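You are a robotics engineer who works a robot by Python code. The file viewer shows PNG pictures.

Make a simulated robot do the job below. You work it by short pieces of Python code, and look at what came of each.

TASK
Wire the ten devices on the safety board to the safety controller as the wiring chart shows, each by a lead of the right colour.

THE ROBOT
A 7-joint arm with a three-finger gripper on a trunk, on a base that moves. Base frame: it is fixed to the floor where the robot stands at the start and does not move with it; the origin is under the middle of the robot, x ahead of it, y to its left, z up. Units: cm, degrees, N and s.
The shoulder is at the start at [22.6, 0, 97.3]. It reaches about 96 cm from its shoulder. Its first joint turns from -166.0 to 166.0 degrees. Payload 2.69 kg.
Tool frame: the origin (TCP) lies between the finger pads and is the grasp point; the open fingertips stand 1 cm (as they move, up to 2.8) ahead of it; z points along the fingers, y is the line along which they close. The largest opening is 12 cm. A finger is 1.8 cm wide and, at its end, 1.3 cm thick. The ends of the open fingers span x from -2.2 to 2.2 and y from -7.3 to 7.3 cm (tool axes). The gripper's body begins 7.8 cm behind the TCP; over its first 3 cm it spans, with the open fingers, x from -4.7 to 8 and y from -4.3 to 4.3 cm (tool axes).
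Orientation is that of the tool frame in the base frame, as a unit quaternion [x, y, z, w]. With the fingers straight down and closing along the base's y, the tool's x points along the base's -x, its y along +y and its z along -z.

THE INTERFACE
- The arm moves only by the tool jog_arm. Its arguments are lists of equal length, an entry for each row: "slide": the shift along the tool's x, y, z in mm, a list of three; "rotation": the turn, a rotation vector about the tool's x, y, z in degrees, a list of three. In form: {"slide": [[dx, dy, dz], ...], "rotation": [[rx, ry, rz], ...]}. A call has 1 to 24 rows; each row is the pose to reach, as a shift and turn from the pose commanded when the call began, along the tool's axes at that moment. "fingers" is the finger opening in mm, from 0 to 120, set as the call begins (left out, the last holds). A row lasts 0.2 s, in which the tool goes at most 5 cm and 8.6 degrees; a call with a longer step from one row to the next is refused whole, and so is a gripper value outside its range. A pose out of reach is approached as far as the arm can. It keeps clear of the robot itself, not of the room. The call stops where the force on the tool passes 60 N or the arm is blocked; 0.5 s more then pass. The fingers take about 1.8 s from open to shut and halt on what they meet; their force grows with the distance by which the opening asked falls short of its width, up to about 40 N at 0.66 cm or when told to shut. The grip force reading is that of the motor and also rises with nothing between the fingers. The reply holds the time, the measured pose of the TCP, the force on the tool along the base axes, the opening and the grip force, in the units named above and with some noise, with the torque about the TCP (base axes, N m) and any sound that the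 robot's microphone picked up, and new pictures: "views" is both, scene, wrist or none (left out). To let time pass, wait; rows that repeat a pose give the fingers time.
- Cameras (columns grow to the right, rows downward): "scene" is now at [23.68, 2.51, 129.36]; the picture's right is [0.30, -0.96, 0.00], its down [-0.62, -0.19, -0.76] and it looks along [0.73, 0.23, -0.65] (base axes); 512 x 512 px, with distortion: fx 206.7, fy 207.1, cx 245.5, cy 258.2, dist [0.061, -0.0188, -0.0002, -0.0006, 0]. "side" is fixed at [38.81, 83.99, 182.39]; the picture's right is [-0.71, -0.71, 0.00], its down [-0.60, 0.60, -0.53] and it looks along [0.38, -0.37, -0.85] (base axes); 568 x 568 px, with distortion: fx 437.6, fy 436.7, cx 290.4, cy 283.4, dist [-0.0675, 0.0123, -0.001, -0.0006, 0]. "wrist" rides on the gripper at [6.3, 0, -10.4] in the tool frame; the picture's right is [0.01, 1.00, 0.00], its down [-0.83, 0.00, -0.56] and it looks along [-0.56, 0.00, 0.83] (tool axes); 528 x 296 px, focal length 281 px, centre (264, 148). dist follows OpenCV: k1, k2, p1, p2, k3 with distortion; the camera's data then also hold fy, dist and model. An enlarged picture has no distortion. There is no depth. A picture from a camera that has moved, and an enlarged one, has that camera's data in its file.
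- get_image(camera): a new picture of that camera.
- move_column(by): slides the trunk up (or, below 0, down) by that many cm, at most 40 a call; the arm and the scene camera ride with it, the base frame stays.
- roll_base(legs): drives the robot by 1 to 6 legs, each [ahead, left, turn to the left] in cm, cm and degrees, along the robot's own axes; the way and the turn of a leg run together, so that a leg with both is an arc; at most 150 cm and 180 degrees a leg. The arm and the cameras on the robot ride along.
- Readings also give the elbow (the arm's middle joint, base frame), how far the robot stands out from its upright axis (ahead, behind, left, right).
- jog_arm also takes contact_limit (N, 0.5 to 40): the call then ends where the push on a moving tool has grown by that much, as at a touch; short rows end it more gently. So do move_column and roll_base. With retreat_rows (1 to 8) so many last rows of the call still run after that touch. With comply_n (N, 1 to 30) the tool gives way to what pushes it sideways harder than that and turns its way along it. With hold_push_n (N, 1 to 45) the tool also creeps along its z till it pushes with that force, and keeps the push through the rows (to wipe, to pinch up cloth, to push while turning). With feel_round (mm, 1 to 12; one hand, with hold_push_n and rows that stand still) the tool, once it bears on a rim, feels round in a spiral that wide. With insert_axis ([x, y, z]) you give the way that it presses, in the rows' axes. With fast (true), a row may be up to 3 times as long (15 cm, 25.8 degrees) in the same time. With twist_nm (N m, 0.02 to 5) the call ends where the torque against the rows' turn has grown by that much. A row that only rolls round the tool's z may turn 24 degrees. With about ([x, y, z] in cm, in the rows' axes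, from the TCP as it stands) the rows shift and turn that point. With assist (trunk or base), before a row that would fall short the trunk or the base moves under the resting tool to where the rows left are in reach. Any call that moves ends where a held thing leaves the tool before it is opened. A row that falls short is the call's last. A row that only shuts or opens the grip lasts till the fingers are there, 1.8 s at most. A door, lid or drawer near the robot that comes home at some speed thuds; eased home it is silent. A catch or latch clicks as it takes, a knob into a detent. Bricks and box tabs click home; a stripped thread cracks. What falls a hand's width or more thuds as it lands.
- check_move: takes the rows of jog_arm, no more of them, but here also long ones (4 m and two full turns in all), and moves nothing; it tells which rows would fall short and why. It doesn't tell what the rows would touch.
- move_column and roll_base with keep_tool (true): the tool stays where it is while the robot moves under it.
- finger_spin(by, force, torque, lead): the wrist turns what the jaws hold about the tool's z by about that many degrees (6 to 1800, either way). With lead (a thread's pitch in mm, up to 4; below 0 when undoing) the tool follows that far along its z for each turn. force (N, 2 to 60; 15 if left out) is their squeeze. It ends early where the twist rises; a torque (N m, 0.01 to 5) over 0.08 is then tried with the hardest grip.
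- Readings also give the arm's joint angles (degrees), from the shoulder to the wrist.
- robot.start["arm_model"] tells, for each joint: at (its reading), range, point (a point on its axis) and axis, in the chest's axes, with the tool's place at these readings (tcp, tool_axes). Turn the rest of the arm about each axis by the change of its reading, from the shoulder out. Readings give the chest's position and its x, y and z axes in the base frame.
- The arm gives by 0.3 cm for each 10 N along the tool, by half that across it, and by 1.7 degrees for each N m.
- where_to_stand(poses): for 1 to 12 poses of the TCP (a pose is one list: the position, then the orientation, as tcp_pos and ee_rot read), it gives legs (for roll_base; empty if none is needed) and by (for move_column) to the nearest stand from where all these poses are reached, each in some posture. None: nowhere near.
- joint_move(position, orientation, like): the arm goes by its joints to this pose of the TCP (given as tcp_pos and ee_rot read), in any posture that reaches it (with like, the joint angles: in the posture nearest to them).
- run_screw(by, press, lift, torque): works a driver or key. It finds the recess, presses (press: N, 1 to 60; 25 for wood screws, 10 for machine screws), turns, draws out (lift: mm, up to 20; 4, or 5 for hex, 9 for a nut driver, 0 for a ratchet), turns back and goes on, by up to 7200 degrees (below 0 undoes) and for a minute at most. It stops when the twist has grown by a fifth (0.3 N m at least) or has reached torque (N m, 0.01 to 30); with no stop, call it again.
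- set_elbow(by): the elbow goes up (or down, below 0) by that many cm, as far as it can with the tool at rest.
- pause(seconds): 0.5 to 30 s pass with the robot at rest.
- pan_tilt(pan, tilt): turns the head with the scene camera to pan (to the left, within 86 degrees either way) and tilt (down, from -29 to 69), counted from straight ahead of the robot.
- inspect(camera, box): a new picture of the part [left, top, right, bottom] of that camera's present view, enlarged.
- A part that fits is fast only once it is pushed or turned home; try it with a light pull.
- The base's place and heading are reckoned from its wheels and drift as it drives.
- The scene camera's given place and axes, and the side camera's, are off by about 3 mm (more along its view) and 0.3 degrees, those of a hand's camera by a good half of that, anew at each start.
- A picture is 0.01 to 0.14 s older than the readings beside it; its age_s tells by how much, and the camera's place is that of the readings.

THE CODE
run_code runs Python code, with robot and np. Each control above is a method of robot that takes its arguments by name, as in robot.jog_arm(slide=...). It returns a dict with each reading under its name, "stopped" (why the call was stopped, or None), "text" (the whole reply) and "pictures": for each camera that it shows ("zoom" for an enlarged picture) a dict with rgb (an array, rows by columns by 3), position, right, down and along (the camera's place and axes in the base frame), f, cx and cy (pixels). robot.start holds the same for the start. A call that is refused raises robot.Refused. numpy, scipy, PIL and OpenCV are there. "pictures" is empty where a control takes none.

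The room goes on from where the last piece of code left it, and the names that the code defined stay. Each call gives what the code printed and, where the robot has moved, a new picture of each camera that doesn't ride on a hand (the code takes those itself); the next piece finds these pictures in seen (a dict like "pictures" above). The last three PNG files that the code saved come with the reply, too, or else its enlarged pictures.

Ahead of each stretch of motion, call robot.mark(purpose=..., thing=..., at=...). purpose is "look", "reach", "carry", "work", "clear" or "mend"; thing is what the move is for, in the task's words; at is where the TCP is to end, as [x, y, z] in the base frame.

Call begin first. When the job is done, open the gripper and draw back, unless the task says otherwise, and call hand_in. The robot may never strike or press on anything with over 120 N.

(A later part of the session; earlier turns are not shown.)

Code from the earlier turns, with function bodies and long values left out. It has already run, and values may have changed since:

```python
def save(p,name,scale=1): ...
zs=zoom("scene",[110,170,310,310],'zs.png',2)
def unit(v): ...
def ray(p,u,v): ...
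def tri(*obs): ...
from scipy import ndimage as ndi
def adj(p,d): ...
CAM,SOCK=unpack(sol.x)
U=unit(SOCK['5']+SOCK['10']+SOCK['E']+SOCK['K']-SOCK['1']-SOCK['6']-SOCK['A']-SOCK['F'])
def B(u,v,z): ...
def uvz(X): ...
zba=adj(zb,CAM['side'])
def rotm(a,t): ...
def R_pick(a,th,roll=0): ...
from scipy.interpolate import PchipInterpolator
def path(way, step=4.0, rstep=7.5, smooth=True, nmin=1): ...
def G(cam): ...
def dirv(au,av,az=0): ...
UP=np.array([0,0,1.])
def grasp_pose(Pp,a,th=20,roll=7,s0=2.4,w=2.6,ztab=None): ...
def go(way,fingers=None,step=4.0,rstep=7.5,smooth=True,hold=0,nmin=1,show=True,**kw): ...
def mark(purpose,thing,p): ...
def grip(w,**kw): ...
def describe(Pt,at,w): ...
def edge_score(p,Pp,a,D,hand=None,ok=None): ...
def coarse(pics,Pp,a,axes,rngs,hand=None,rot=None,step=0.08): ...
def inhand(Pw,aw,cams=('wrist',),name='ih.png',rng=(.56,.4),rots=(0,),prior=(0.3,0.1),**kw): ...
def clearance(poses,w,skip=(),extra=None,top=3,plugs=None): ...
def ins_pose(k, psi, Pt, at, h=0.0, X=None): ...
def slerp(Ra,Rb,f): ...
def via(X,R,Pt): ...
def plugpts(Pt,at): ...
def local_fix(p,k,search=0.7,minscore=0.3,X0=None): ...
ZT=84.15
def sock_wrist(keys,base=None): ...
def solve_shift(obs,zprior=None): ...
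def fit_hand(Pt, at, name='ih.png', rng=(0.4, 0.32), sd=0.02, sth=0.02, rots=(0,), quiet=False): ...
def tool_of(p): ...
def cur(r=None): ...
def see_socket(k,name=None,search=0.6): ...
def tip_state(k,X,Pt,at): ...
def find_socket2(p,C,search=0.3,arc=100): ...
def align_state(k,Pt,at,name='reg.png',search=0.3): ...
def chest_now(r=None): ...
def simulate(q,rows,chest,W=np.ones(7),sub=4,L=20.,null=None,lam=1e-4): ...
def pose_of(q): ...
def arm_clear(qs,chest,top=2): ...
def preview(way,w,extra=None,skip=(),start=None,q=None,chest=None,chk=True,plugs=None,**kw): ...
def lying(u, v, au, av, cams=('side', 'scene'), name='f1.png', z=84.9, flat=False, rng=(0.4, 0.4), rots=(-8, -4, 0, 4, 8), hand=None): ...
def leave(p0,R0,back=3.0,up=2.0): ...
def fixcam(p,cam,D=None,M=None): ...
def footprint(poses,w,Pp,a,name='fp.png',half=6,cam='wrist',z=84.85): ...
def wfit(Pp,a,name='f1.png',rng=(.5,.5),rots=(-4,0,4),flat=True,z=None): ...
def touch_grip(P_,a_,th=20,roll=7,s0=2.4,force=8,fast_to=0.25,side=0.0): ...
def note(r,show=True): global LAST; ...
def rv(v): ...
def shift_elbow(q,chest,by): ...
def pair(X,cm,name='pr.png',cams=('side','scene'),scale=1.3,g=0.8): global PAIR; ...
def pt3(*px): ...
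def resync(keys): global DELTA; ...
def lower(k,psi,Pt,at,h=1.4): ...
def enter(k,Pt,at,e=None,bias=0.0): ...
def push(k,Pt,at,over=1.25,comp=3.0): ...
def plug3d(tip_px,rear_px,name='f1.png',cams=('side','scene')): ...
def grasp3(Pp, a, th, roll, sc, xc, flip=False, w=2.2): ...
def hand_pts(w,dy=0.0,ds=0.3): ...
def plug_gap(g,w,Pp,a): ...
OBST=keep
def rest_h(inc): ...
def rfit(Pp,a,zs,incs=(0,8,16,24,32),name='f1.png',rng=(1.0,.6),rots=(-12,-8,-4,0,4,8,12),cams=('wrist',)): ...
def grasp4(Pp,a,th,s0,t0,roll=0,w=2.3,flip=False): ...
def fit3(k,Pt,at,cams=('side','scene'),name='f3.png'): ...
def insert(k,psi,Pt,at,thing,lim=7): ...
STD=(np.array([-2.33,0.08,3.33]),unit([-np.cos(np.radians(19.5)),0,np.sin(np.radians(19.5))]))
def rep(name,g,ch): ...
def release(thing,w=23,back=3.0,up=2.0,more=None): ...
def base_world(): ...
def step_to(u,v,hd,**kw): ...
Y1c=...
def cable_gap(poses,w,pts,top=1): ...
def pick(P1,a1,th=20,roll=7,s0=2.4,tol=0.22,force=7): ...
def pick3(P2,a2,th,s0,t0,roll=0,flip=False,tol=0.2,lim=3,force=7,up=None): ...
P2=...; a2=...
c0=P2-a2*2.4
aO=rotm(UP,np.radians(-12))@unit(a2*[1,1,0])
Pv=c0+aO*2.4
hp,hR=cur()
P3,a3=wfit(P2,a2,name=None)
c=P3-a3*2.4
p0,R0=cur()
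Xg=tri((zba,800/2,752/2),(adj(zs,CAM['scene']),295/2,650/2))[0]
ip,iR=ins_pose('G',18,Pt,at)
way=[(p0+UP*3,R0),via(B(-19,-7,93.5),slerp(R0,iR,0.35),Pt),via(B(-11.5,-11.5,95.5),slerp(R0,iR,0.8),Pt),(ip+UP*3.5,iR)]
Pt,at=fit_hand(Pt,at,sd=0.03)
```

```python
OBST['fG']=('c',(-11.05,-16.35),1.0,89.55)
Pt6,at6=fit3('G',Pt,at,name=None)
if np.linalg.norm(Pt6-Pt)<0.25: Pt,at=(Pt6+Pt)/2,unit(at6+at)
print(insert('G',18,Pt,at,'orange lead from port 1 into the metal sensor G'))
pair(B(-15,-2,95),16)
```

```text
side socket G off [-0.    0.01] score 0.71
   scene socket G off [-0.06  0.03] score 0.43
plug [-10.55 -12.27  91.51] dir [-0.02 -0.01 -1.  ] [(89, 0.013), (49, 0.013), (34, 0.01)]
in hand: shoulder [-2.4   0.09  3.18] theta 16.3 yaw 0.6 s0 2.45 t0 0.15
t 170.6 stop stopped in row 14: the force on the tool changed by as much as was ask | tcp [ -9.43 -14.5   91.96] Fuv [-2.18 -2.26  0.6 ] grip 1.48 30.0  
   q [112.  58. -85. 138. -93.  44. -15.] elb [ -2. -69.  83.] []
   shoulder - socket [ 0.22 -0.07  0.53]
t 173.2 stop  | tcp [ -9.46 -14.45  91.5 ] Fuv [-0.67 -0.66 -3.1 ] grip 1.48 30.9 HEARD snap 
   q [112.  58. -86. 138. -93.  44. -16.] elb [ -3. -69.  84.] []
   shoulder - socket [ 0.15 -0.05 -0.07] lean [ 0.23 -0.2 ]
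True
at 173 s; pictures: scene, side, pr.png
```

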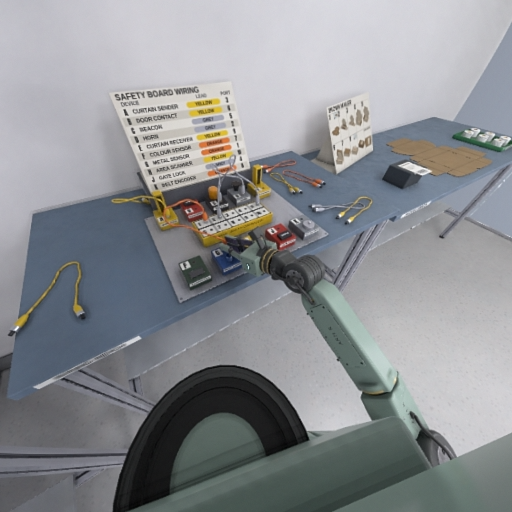

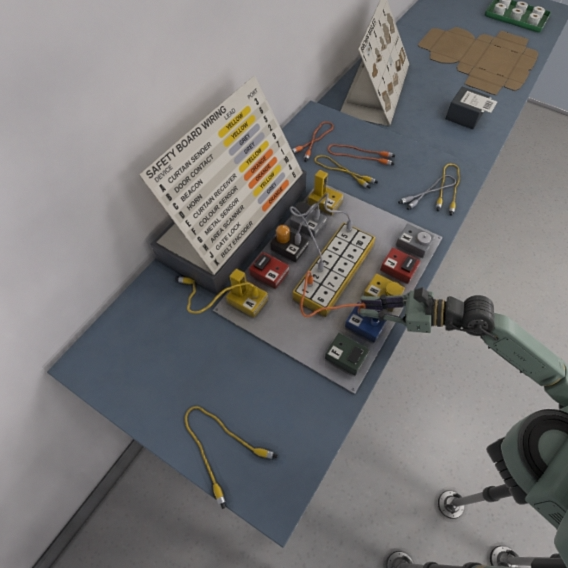

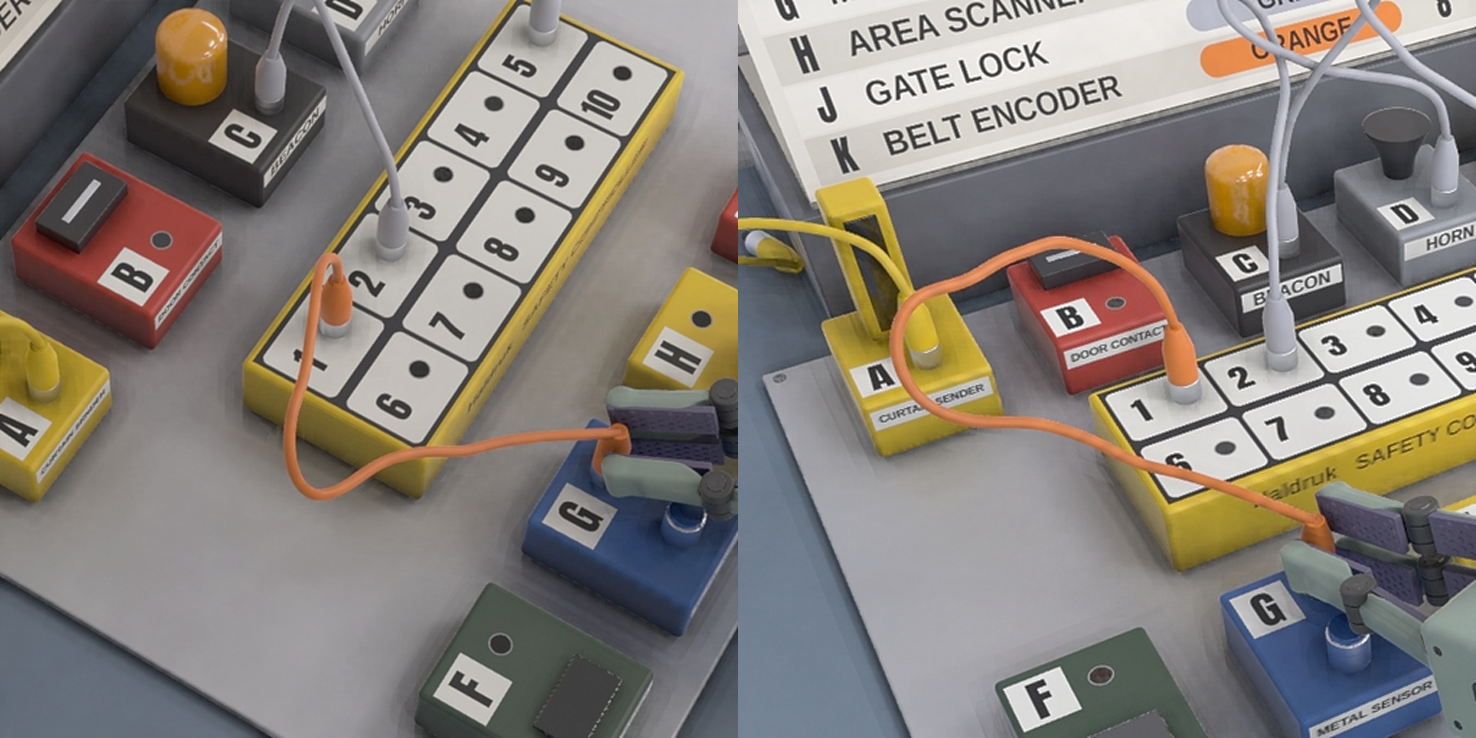

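```python
def trace(pa,pb,n=40,quiet=False):
    # pa, pb: polylines of one cable in the two pictures of PAIR, same direction, same ends; matched by dynamic programming on the epipolar error
    def dense(pl,k,m):
        p,s,o=PAIR[k]; pl=np.array(pl,float); d=np.r_[0,np.cumsum(np.linalg.norm(np.diff(pl,axis=0),axis=1))]; f=PchipInterpolator(d,pl); q=f(np.linspace(0,d[-1],m))
        return p['position'],np.array([ray(p,(x-o+.5)/s-.5,(y+.5)/s-.5)[1] for x,y in q])
    m=120; oa,da=dense(pa,0,m); ob,db=dense(pb,1,m); N=np.cross(da[:,None],db[None]); E=abs(N@(ob-oa))/np.linalg.norm(N,axis=2); C=np.full((m,m),1e9); C[0,0]=0
    for i in range(m):
        for j in range(m):
            if i or j: C[i,j]=E[i,j]**2+min(C[i-1,j-1] if i and j else 1e9,(C[i-1,j] if i else 1e9)+.01,(C[i,j-1] if j else 1e9)+.01)
    i=j=m-1; X=[]
    while i or j:
        Ma=np.eye(3)-np.outer(da[i],da[i]); Mb=np.eye(3)-np.outer(db[j],db[j]); X.append(np.linalg.solve(Ma+Mb,Ma@oa+Mb@ob))
        i,j=min([(i-1,j-1),(i-1,j),(i,j-1)],key=lambda t:C[t] if min(t)>=0 else 1e10)
    X=ndi.gaussian_filter1d(np.array(X[::-1]),3,axis=0,mode='nearest'); d=np.r_[0,np.cumsum(np.linalg.norm(np.diff(X,axis=0),axis=1))]
    Y=np.array([np.interp(np.linspace(0,d[-1],n),d,X[:,k]) for k in range(3)]).T
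    if not quiet: print('len %.1f'%d[-1],[tuple(uvz(y).round(0).astype(int).tolist()) for y in Y[::4]])
    return Y
CAB={}
CAB['G1']=trace([(340,282),(330,257),(317,280),(308,360),(291,430),(296,478),(322,494),(355,478),(400,456),(460,449),(530,438),(615,433)],[(1177,330),(1155,282),(1110,255),(1055,242),(990,268),(920,295),(897,345),(915,395),(965,420),(1030,424),(1130,458),(1230,490),(1318,524)])
pair(B(0,8,98),14)
```

```text
len 35.6 [(-10, 2, 93), (-12, 2, 97), (-15, 1, 99), (-18, 0, 100), (-21, -2, 101), (-23, -3, 98), (-21, -4, 96), (-18, -5, 95), (-15, -8, 93), (-12, -10, 93)]
at 173 s; pictures: pr.png
```

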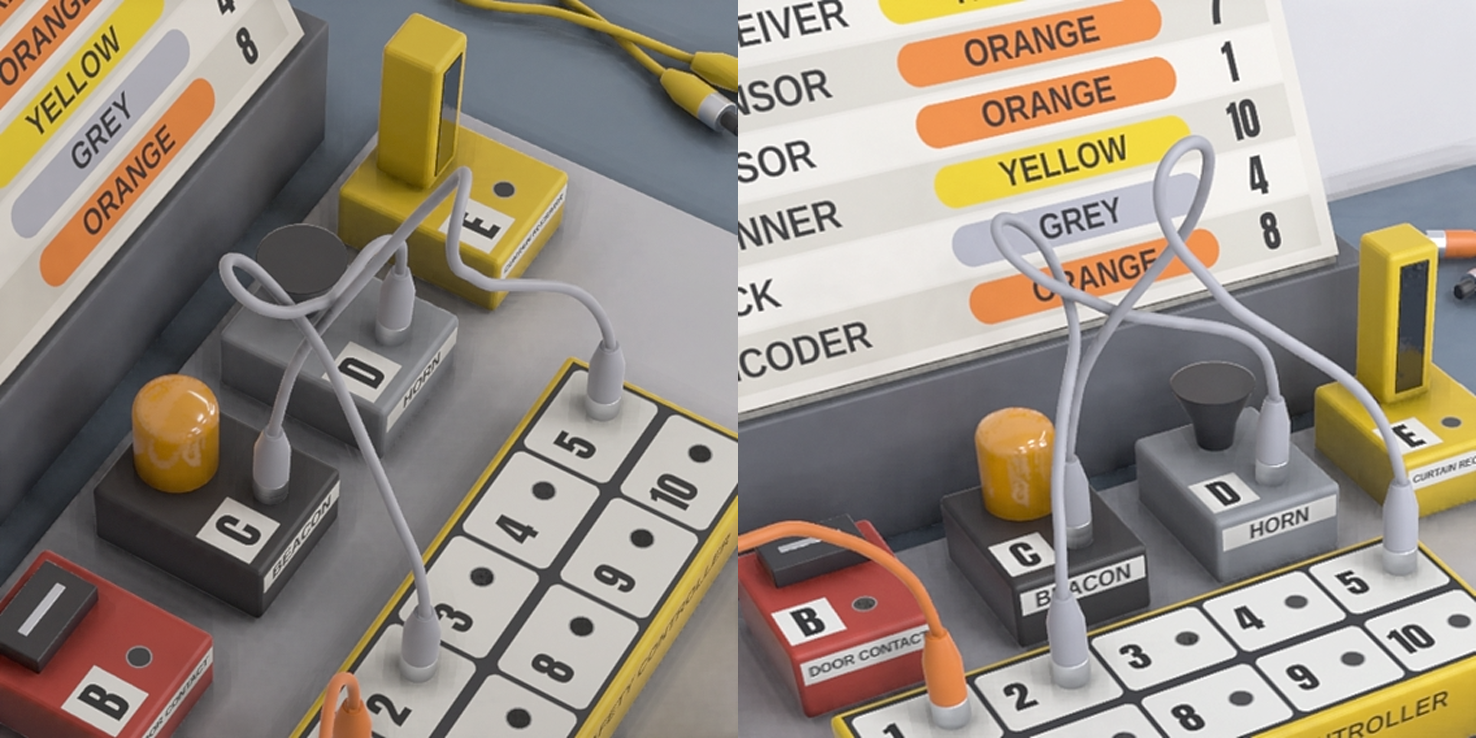

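```python
CAB['D2']=trace([(424,612),(410,540),(370,455),(325,355),(280,295),(238,257),(224,272),(250,302),(295,312),(335,290),(370,250),(392,241),(402,255),(402,275)],[(1065,595),(1061,500),(1063,420),(1074,330),(1055,260),(1008,217),(997,235),(1020,265),(1070,295),(1140,317),(1220,327),(1262,352),(1273,380),(1274,400)])
CAB['C5']=trace([(273,435),(285,380),(320,320),(380,260),(430,205),(464,172),(462,200),(453,245),(470,275),(520,284),(580,298),(604,325),(609,348)],[(1073,460),(1080,390),(1110,325),(1160,260),(1200,195),(1200,143),(1170,160),(1161,205),(1185,262),(1260,330),(1350,380),(1395,440),(1403,485)])
def all_gap(poses,w,skip=()):
    return sorted([(float(cable_gap(poses,w,c)[0]),k,cable_gap(poses,w,c)[1].tolist()) for k,c in CAB.items() if k not in skip])[:2]
for k,psis in(('B',(-75,-60,-50,-40,35,50,60)),('6',(-60,-45,25,35,45,60))):
    for psi in psis:
        g=ins_pose(k,psi,*STD); print(k,psi,clearance([g],2.2,top=2,skip=('dev'+k,'ctrl' if k=='6' else '')),all_gap([g,(g[0]+UP*3,g[1])],1.5))
```

```text
len 33.6 [(-5, 2, 93), (-4, 4, 96), (-3, 7, 98), (-1, 9, 99), (0, 13, 100), (-2, 13, 102), (0, 11, 100), (3, 11, 98), (6, 12, 97), (9, 12, 95)]
len 36.3 [(0, 12, 92), (1, 12, 96), (2, 10, 99), (4, 9, 102), (4, 7, 105), (2, 6, 105), (3, 6, 102), (5, 6, 99), (8, 4, 98), (10, 3, 95)]
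B -75 [('plugA', -0.03), ('fB', 0.6)] [(5.4, 'G1', [3.0, 9.8, -6.8]), (7.3, 'D2', [5.2, 7.9, 6.6])]
B -60 [('plugA', 0.27), ('fB', 0.81)] [(2.5, 'G1', [1.6, 7.0, -14.1]), (7.2, 'D2', [4.7, 8.8, 4.7])]
B -50 [('fB', 1.05), ('plugA', 1.69)] [(-0.1, 'G1', [-1.1, 3.5, -17.4]), (7.3, 'D2', [4.5, 9.2, 3.5])]
B -40 [('fB', 1.35), ('ctrl', 1.72)] [(-0.2, 'G1', [1.4, 2.4, -13.5]), (6.6, 'D2', [2.3, 10.3, -2.0])]
B 35 [('plug2', -0.59), ('plug1', 0.96)] [(-0.2, 'D2', [-0.6, 1.2, -7.8]), (1.4, 'G1', [-0.1, -5.5, -6.0])]
B 50 [('plug2', -0.61), ('fB', 1.15)] [(-0.2, 'D2', [1.3, 3.0, -7.7]), (0.2, 'C5', [2.7, 3.9, -13.9])]
B 60 [('plugC', 0.41), ('plug5', 0.71)] [(-0.2, 'C5', [2.6, 4.3, -12.3]), (-0.2, 'D2', [2.6, -2.4, -8.4])]
6 -60 [('plug1', 1.53), ('devF', 2.46)] [(-0.2, 'G1', [0.9, -1.7, -6.8]), (6.1, 'D2', [4.1, -1.4, 8.4])]
6 -45 [('plug1', 2.06), ('plugG', 2.41)] [(-0.2, 'G1', [-0.4, 1.0, -4.7]), (5.9, 'D2', [4.2, 0.5, 8.5])]
6 25 [('plugG', 0.52), ('fH', 1.26)] [(0.5, 'G1', [-1.3, -4.6, -4.3]), (4.6, 'D2', [2.5, 6.8, 3.8])]
6 35 [('plugG', 1.03), ('fH', 1.3)] [(1.5, 'G1', [-1.5, -5.6, -4.2]), (4.7, 'D2', [2.1, 7.1, 2.6])]
6 45 [('fH', 1.35), ('plug1', 1.7)] [(2.5, 'G1', [3.1, 3.4, 4.9]), (4.8, 'D2', [1.7, 7.1, 1.5])]
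6 60 [('plug1', 1.34), ('devH', 2.44)] [(2.3, 'G1', [2.8, 4.1, 4.0]), (3.9, 'D2', [1.1, 6.8, -0.2])]
at 173 s; pictures: none, as the robot has not moved
```

```python
Y2a=lying(-49.5,-11.9,.3,-.95,name='f2.png',rng=(.6,.6)); gp,gR=grasp_pose(*Y2a,ztab=ZT); p0,R0=cur()
way=leave(p0,R0,2.5,2.5)+[(B(-15,-19,100),slerp(R0,gR,.35)),(B(-36,-14,99),slerp(R0,gR,.85)),(B(-48,-10,94),gR),(gp+UP*3.2,gR)]
print(all_gap(path([(p0,R0)]+way)[2:],2.6))
if preview(way+[(gp,gR)],2.6):
    release('orange lead in the metal sensor G',25)
    mark('reach','yellow lead for the door contact B',gp); go(way,fingers=26,step=4.5,rstep=8)
    P1,a1=wfit(*Y2a)
```

```text
plug [-49.4  -12.01  84.99] dir [ 0.3  -0.95 -0.01] [(87, 0.008), (96, 0.01)]
[(5.5, 'G1', [-1.7, 2.2, 8.5]), (17.9, 'D2', [5.6, 11.5, 18.2])]
 hand [('table', -0.01), ('plugG', 2.03), ('fG', 2.77)] arm [('table', 17.8), ('fH', 17.8)] 
 q end [  -2.  111. -104.   84.  -57.   98.   49.] elbow [-25. -20. 114.] lowest [ -3. -71.  85.] q1max 114.0 q4max 143.0 q6 47.0 103.0 maxstep 14.0 miss 0.00
17 every row is in reach
t 177.4 stop  | tcp [-50.59  -8.94  90.08] Fuv [-0.36 -0.22  0.  ] grip 2.59 0.1  
   q [ -1. 108. -97.  83. -60. 104.  51.] elb [-24. -20. 113.] []
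   err [ 0.14 -0.1   0.36] 0.2
plug [-49.38 -11.88  84.96] dir [ 0.3  -0.95 -0.  ] [(92, 0.007)]
at 177 s; pictures: scene, side, f2.png, f1.png
```

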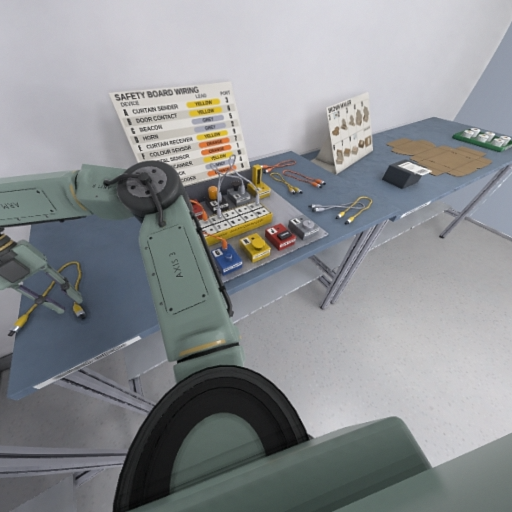

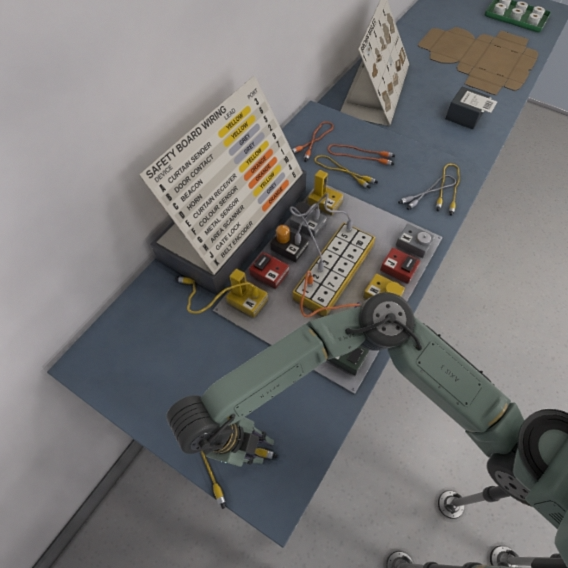

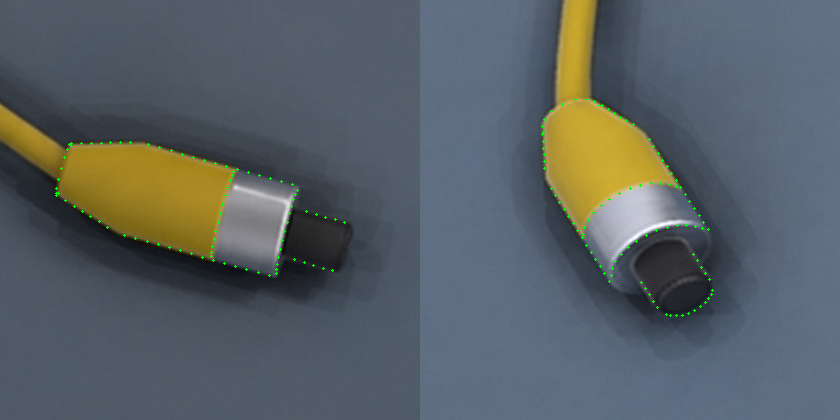

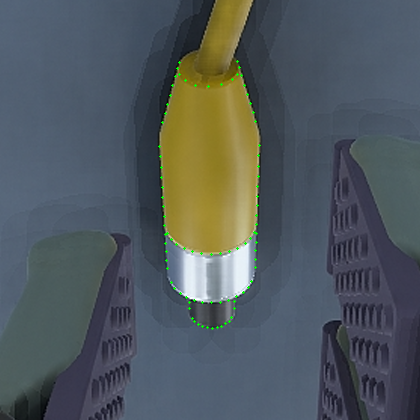

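```python
Pt,at=pick(P1,a1)
CAB['Y1']=np.vstack([[B(-20.34,12.17,92.2)],Y1c])
ip,iR=ins_pose('B',-55,Pt,at); p0,R0=cur()
way=[(p0+UP*1.2+U*1.0,R0),via(B(-40,-7,87),slerp(R0,iR,0.1),Pt),via(B(-32,0,90),slerp(R0,iR,0.55),Pt),via(B(-24.5,4.3,91.5),slerp(R0,iR,.95),Pt),via(B(-17,7.5,91.6),iR,Pt),(ip+UP*3.2,iR)]
preview(way+[(ip,iR)],1.5); rows=path([(p0,R0)]+way); print(all_gap(rows,1.5),clearance(rows[2:],1.5,extra=plugpts(Pt,at)))
```

```text
touch: True at [ 0.09  0.07 -0.05] F [0.1, 0.2, 0.7]
plug [-49.4  -11.94  84.96] dir [ 0.3  -0.95 -0.  ] [(90, 0.006)]
in hand: shoulder [-2.26 -0.09  3.39] theta 20.2 yaw 0.1 s0 2.35 t0 0.16
t 181.6 stop  | tcp [-50.45  -8.81  87.42] Fuv [-0.06 -0.7  -0.1 ] grip 1.5 30.3  
   q [ -1. 106. -98.  84. -62. 102.  51.] elb [-24. -19. 112.] []
in hand: shoulder [-2.26 -0.02  3.39] theta 20.3 yaw -1.8 s0 2.38 t0 0.08
   n 90 med 0.007
 hand [('devB', 0.31), ('plugA', 1.05), ('fB', 1.27)] arm [('board', 10.3), ('devF', 10.3)] 
 q end [  24.  118. -122.  100. -131.   87.  122.] elbow [-11. -26. 118.] lowest [-21. -20. 114.] q1max 25.0 q4max 112.0 q6 87.0 102.0 maxstep 7.0 miss 0.00
20 every row is in reach
[(0.3, 'G1', [0.6, 4.9, -12.9]), (3.0, 'Y1', [-2.3, -6.9, -5.5])] [('devB', 2.0), ('table', 2.53), ('plugA', 2.86)]
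at 182 s; pictures: scene, side, ih.png
```

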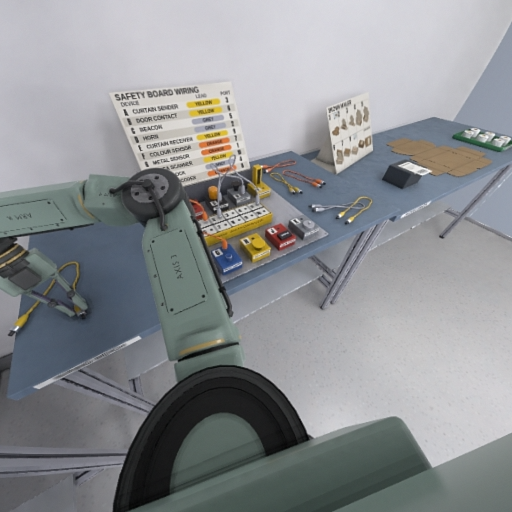

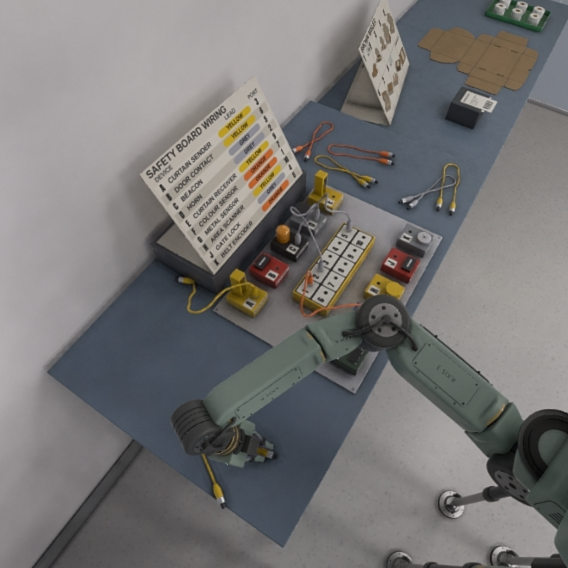

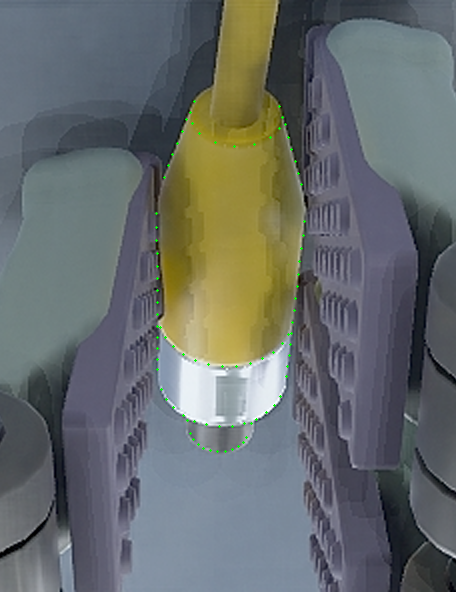

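```python
mark('carry','yellow lead to the door contact B',ip)
go(way,step=2.4,rstep=6.5)
Pt,at=fit_hand(Pt,at,sd=0.03)
resync(['B','3','4','E'])
pair(B(-27,8,92),22)
```

```text
t 184.7 stop  | tcp [-32.44   1.07  93.82] Fuv [ 0.34  0.13 -0.1 ] grip 1.5 30.1  
   q [  22.  115.  -94.  106. -100.   98.   88.] elb [-12. -25. 117.] []
t 187.8 stop  | tcp [-12.34  11.21  94.79] Fuv [ 0.39 -0.09  0.  ] grip 1.5 30.2  
   q [  29.  113. -110.   99. -136.   92.  112.] elb [ -8. -27. 115.] []
   err [ 0.14 -0.18  0.08] 0.49
in hand: shoulder [-2.24  0.    3.34] theta 19.4 yaw -1.2 s0 2.35 t0 0.08
   n 90 med 0.007
   B [0.03 0.03] 0.54
   3 [ 0.1 -0. ] 0.54
   4 [0.11 0.08] 0.16
   shift [0.01 0.01 0.06]
at 188 s; pictures: scene, side, ih.png, pr.png
```

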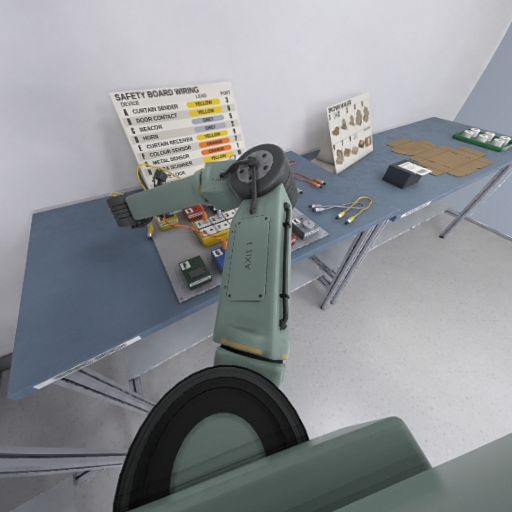

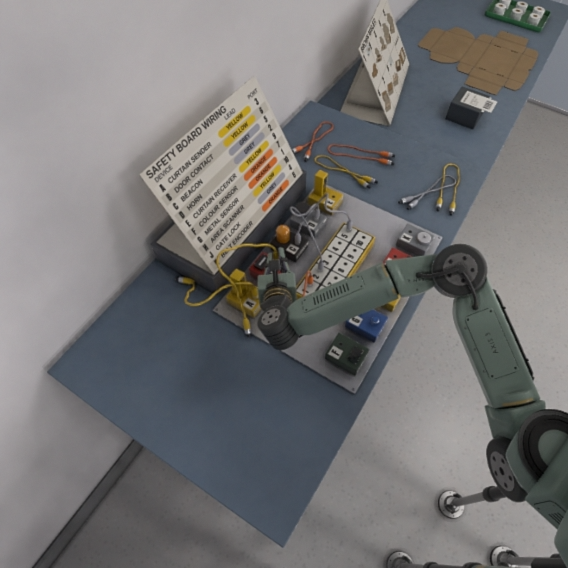

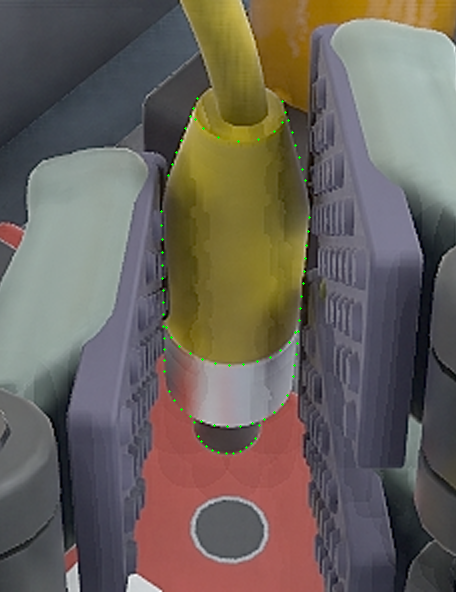

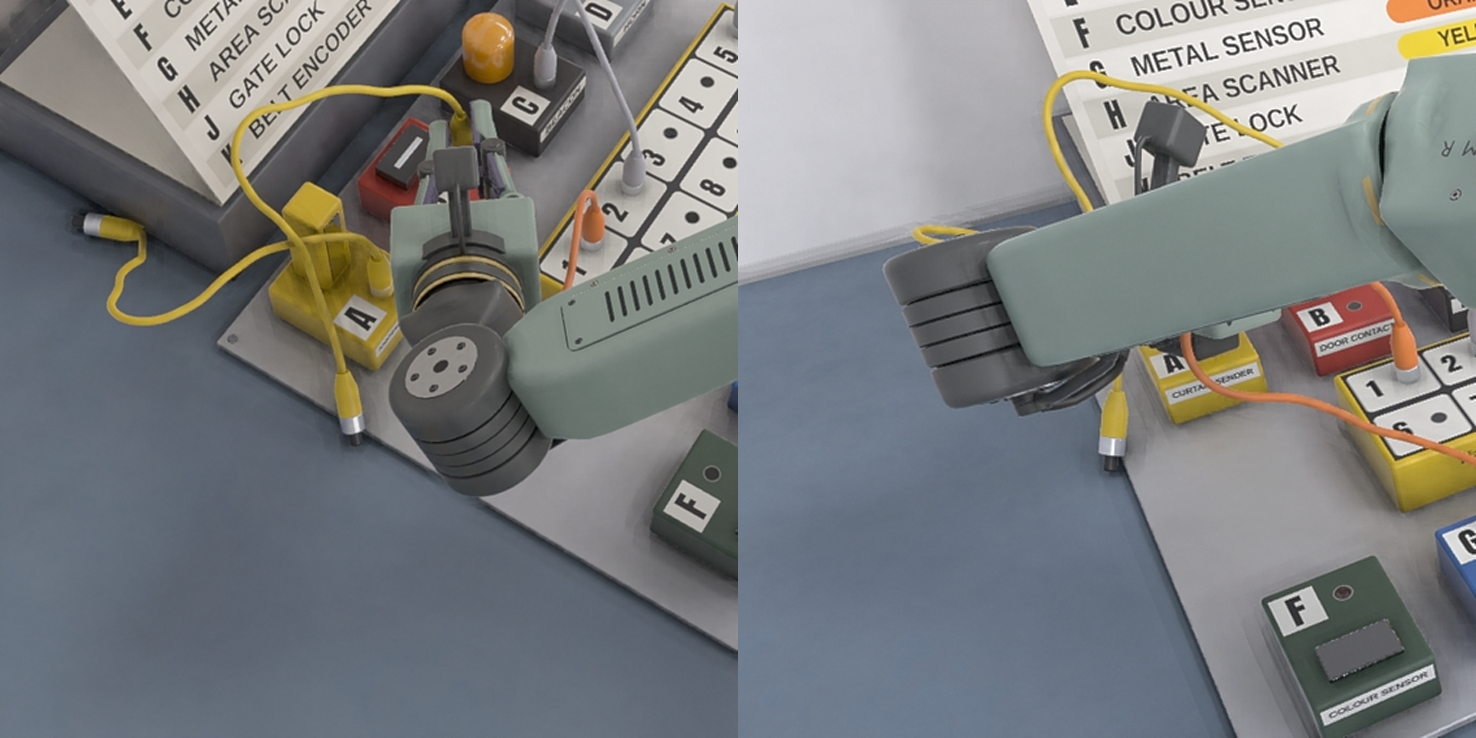

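```python
print(insert('B',-55,Pt,at,'yellow lead into the door contact B'))
pair(B(-25,14,92),15)
```

```text
t 191.6 stop stopped in row 15: the force on the tool changed by as much as was ask | tcp [-12.25  10.78  91.71] Fuv [-0.39  0.5   1.1 ] grip 1.5 29.9  
   q [  28.  110. -113.  100. -139.   94.  116.] elb [ -8. -26. 114.] []
   shoulder - socket [-0.05  0.09  0.5 ]
t 194.4 stop  | tcp [-12.3   10.81  91.37] Fuv [-1.09  3.65 -0.2 ] grip 1.5 29.6 HEARD snap 
   q [  29.  110. -113.  100. -139.   93.  117.] elb [ -8. -26. 114.] []
   shoulder - socket [-0.01  0.16 -0.19] lean [-0.76  0.35]
True
at 194 s; pictures: scene, side, pr.png
```

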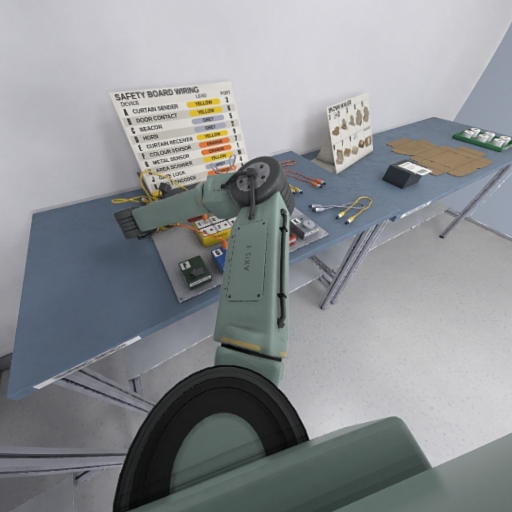

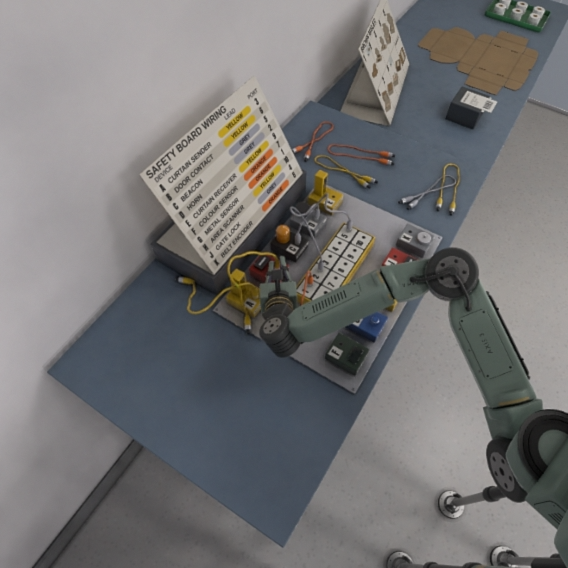

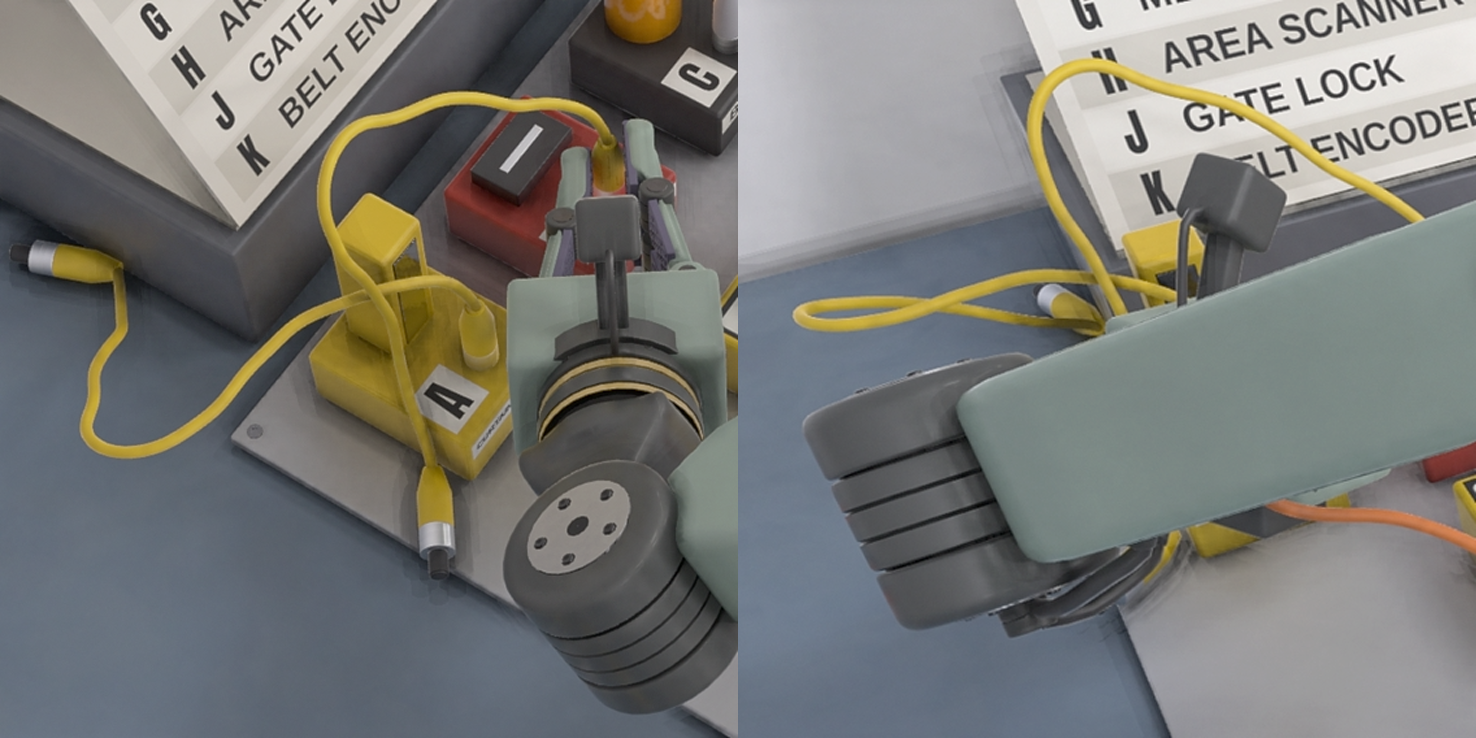

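```python
p0,R0=cur(); hd=unit(R0[:,2]*[1,1,0])
Rp=R_pick(dirv(-.85,-.5),0)
way=leave(p0,R0,3,2)+[(p0-hd*9+UP*4.5,R0),(B(-30,2,99),slerp(R0,Rp,.35))]
print(all_gap(path([(p0,R0)]+way),2.3))
if preview(way,2.3):
    release('yellow lead in the door contact B',23); go(way,step=3)
pair(B(-25,11,89),9)
```

```text
[(0.4, 'G1', [1.4, 5.0, -10.4]), (2.3, 'Y1', [-2.0, -5.6, -2.1])]
 hand [('plugA', 1.71), ('plugB', 2.14), ('devB', 2.38)] arm [('devF', 11.5), ('table', 12.4)] 
 q end [  21.  113.  -88.  103. -107.  110.  117.] elbow [-12. -25. 116.] lowest [ -8. -27. 115.] q1max 28.0 q4max 110.0 q6 97.0 110.0 maxstep 8.0 miss 0.00
6 every row is in reach
t 197.0 stop  | tcp [-30.05   1.89  98.82] Fuv [ 0.45 -0.72  0.2 ] grip 2.31 0.1  
   q [  21.  112.  -88.  104. -108.  110.  117.] elb [-12. -25. 116.] []
   err [-0.23 -0.1   0.03] 0.38
at 197 s; pictures: scene, side, pr.png
```

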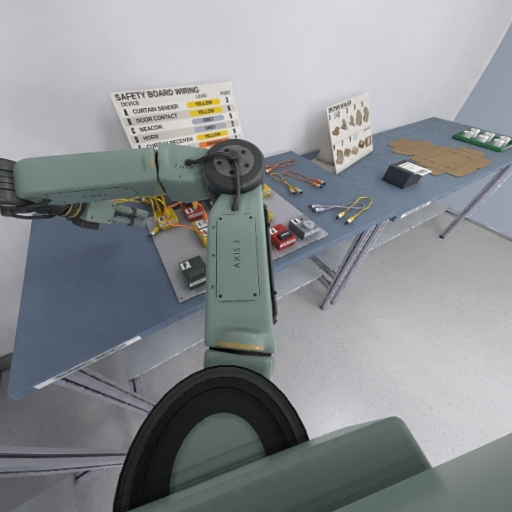

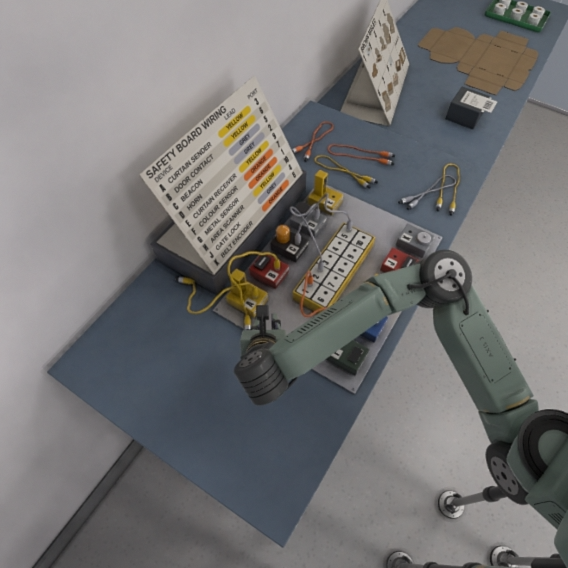

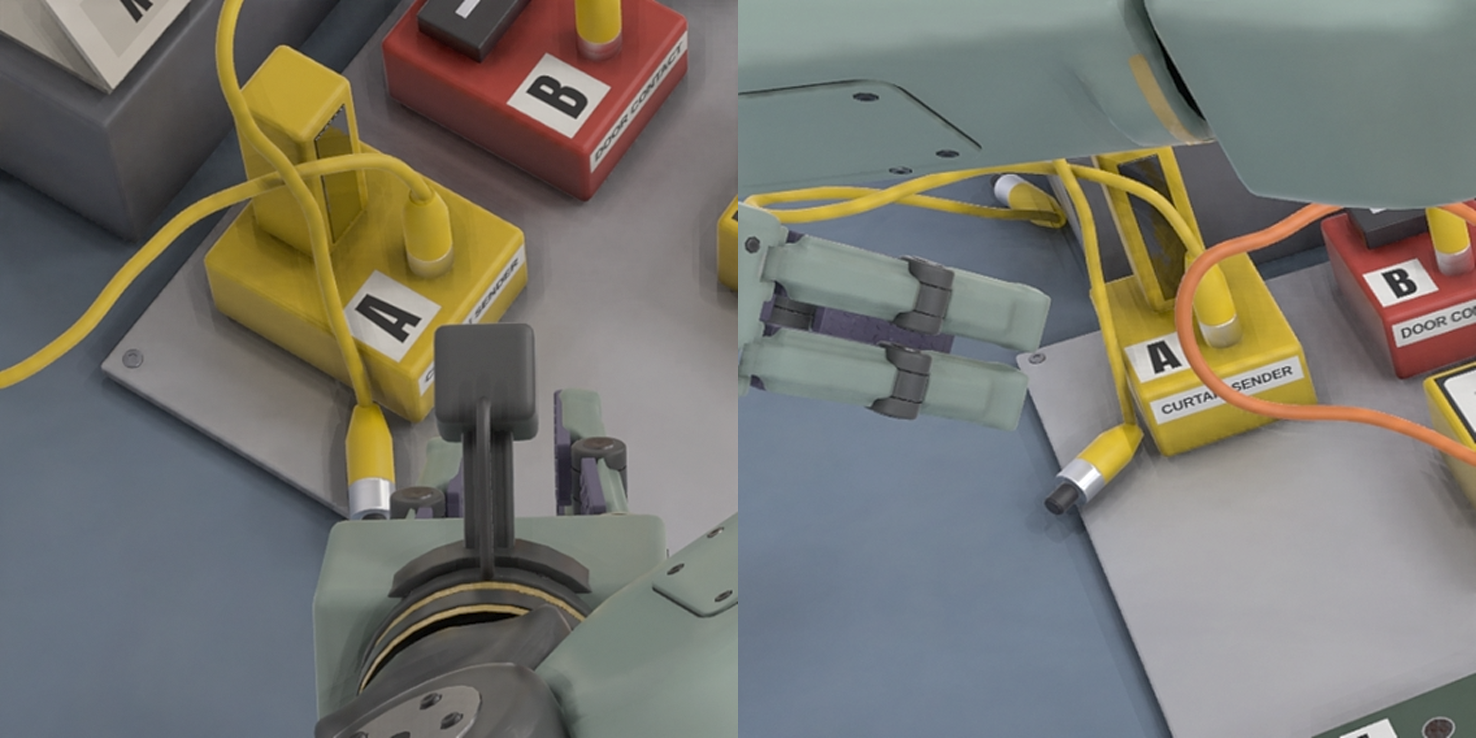

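```python
P1,a1=plug3d([(371,545),(1055,503)],[(367,409),(1135,432)],cams=('scene','wrist'))
for th in(5,12,20):
    for s0 in(2.4,1.5,0.8,0.3):
        g=grasp_pose(P1,a1,th,4,s0,2.2); print(th,s0,clearance([g],2.2,top=3,skip=('board','table')),all_gap([g],2.2))
```

```text
[-28.76   8.87  85.53] [0.05, 0.05]
[-24.88  11.79  85.44] [0.01, 0.01]
plug [-28.05   9.47  85.41] dir [-0.78 -0.62  0.01] [(96, 0.009), (65, 0.006)]
5 2.4 [('devA', -0.99), ('fA', 0.46), ('plugA', 1.6)] [(0.1, 'Y1', [2.7, -3.7, -8.1]), (9.9, 'G1', [-5.9, 13.9, -11.6])]
5 1.5 [('devA', -0.34), ('fA', 0.41), ('plugA', 2.5)] [(0.2, 'Y1', [2.6, -4.7, -8.0]), (9.7, 'G1', [-5.0, 13.9, -11.7])]
5 0.8 [('devA', 0.17), ('fA', 0.29), ('plugA', 3.2)] [(0.6, 'Y1', [3.3, -4.7, -8.1]), (9.5, 'G1', [-4.5, 13.9, -11.6])]
5 0.3 [('fA', 0.29), ('devA', 0.62), ('plugA', 3.7)] [(1.0, 'Y1', [3.4, -5.2, -8.1]), (9.4, 'G1', [-4.5, 13.8, -11.2])]
12 2.4 [('devA', -1.09), ('fA', -0.01), ('plugA', 0.68)] [(-0.1, 'Y1', [2.5, 0.0, -7.9]), (10.5, 'G1', [-6.4, 14.4, -11.0])]
12 1.5 [('devA', -0.56), ('fA', -0.14), ('plugA', 1.58)] [(-0.1, 'Y1', [2.7, -3.1, -8.3]), (10.2, 'G1', [-6.2, 14.1, -11.0])]
12 0.8 [('fA', -0.14), ('devA', -0.09), ('plugA', 2.28)] [(-0.1, 'Y1', [2.5, -4.2, -8.3]), (9.9, 'G1', [-6.0, 13.9, -10.8])]
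12 0.3 [('fA', -0.18), ('devA', 0.27), ('plugA', 2.75)] [(0.2, 'Y1', [3.0, -4.2, -8.4]), (9.8, 'G1', [-5.5, 13.9, -11.0])]
20 2.4 [('devA', -1.21), ('plugA', -0.31), ('fA', -0.25)] [(-0.2, 'Y1', [0.0, -3.7, -7.9]), (10.9, 'G1', [-4.7, 15.3, -10.3])]
20 1.5 [('devA', -0.79), ('fA', -0.53), ('plugA', 0.54)] [(-0.1, 'Y1', [2.5, 2.0, -7.9]), (10.8, 'G1', [-4.9, 15.1, -10.4])]
20 0.8 [('fA', -0.49), ('devA', -0.32), ('chart', 1.07)] [(-0.2, 'Y1', [2.6, 0.0, -8.5]), (10.6, 'G1', [-6.6, 14.4, -10.2])]
20 0.3 [('fA', -0.54), ('devA', 0.0), ('chart', 1.38)] [(0.0, 'Y1', [1.5, -4.2, -8.4]), (10.4, 'G1', [-6.6, 14.2, -10.3])]
at 197 s; pictures: f1.png
```

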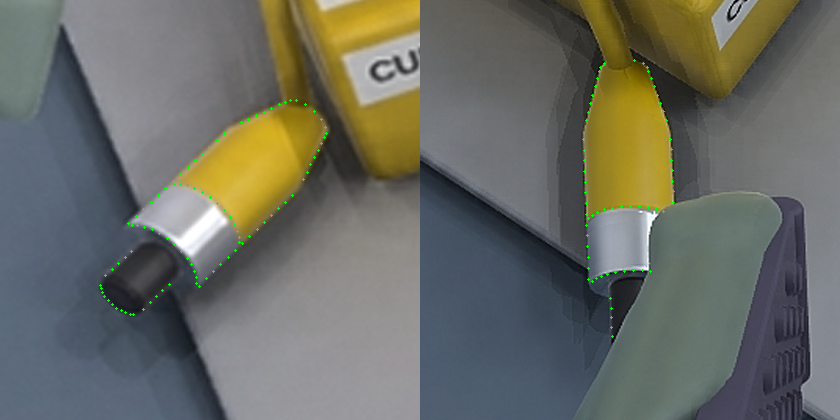

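```python
P1[2]=85.5; a1=unit(a1*[1,1,0])
for th in(0,-8,-15,-22):
    for s0 in(1.5,1.1,0.7):
        g=grasp4(P1,a1,th,s0,0.45 if th>-10 else 0.32,0,2.3); print(th,s0,clearance([g],2.3,top=4),all_gap([g],2.3)[0])
```

```text
0 1.5 [('devA', -0.16), ('board', 0.25), ('table', 0.87), ('fA', 1.45)] (1.3, 'Y1', [3.6, -5.4, -7.2])
0 1.1 [('devA', 0.1), ('board', 0.25), ('table', 0.87), ('fA', 1.45)] (1.6, 'Y1', [4.0, -5.4, -7.2])
0 0.7 [('board', 0.25), ('devA', 0.49), ('table', 0.87), ('fA', 1.45)] (1.9, 'Y1', [6.2, -1.4, -7.2])
-8 1.5 [('devA', -0.15), ('board', -0.06), ('table', 0.56), ('fA', 2.55)] (2.5, 'Y1', [4.4, -5.9, -6.6])
-8 1.1 [('board', -0.06), ('devA', 0.11), ('table', 0.56), ('fA', 2.64)] (2.7, 'Y1', [4.3, -6.4, -6.5])
-8 0.7 [('board', -0.06), ('devA', 0.51), ('table', 0.56), ('fA', 2.76)] (2.9, 'Y1', [7.5, -1.4, -6.2])
-15 1.5 [('board', -0.19), ('devA', -0.12), ('table', 0.43), ('plugA', 3.31)] (3.5, 'Y1', [5.0, -6.4, -5.9])
-15 1.1 [('board', -0.19), ('devA', 0.16), ('table', 0.43), ('plugA', 3.71)] (3.7, 'Y1', [4.9, -6.9, -5.9])
-15 0.7 [('board', -0.19), ('table', 0.43), ('devA', 0.56), ('plugA', 4.11)] (3.9, 'Y1', [8.4, -2.2, -5.2])
-22 1.5 [('board', -0.33), ('devA', -0.07), ('table', 0.17), ('plugA', 3.4)] (4.4, 'Y1', [5.1, -7.4, -5.5])
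-22 1.1 [('board', -0.33), ('table', 0.17), ('devA', 0.24), ('plugA', 3.8)] (4.7, 'Y1', [5.5, -7.4, -5.3])
-22 0.7 [('board', -0.33), ('table', 0.17), ('devA', 0.64), ('plugA', 4.19)] (5.0, 'Y1', [5.9, -7.4, -5.2])
at 197 s; pictures: none, as the robot has not moved
```

```python
gp,gR=grasp4(P1,a1,-2,0.7,0.45,0,2.3); p0,R0=cur()
way=[(gp+UP*5+a1*2.5,slerp(R0,gR,.9)),(gp+UP*3.0,gR)]
if preview(way+[(gp,gR)],2.3):
    mark('reach','free plug of the yellow lead of the door contact B',gp); go(way,step=3)
    P2,a2=wfit(P1,a1); w=G('wrist'); save(w,'w.png',1.5)
```

```text
hand [('board', 0.17), ('devA', 0.49), ('table', 0.79)] arm [('plugG', 8.5), ('fG', 10.1)] 
 q end [ 20.  94. -82.  68. -91.  99.  85.] elbow [-11. -22. 105.] lowest [-11. -22. 105.] q1max 22.0 q4max 100.0 q6 99.0 109.0 maxstep 9.0 miss 0.00
7 every row is in reach
t 199.0 stop  | tcp [-27.45  10.07  91.06] Fuv [ 0.13 -0.75  0.3 ] grip 2.31 0.1  
   q [ 19.  99. -84.  66. -86.  99.  83.] elb [-12. -22. 109.] []
   err [ 0.35 -0.16 -0.24] 0.23
plug [-28.01   9.45  85.64] dir [-0.78 -0.62  0.  ] [(92, 0.006)]
at 199 s; pictures: scene, side, f1.png, w.png
```

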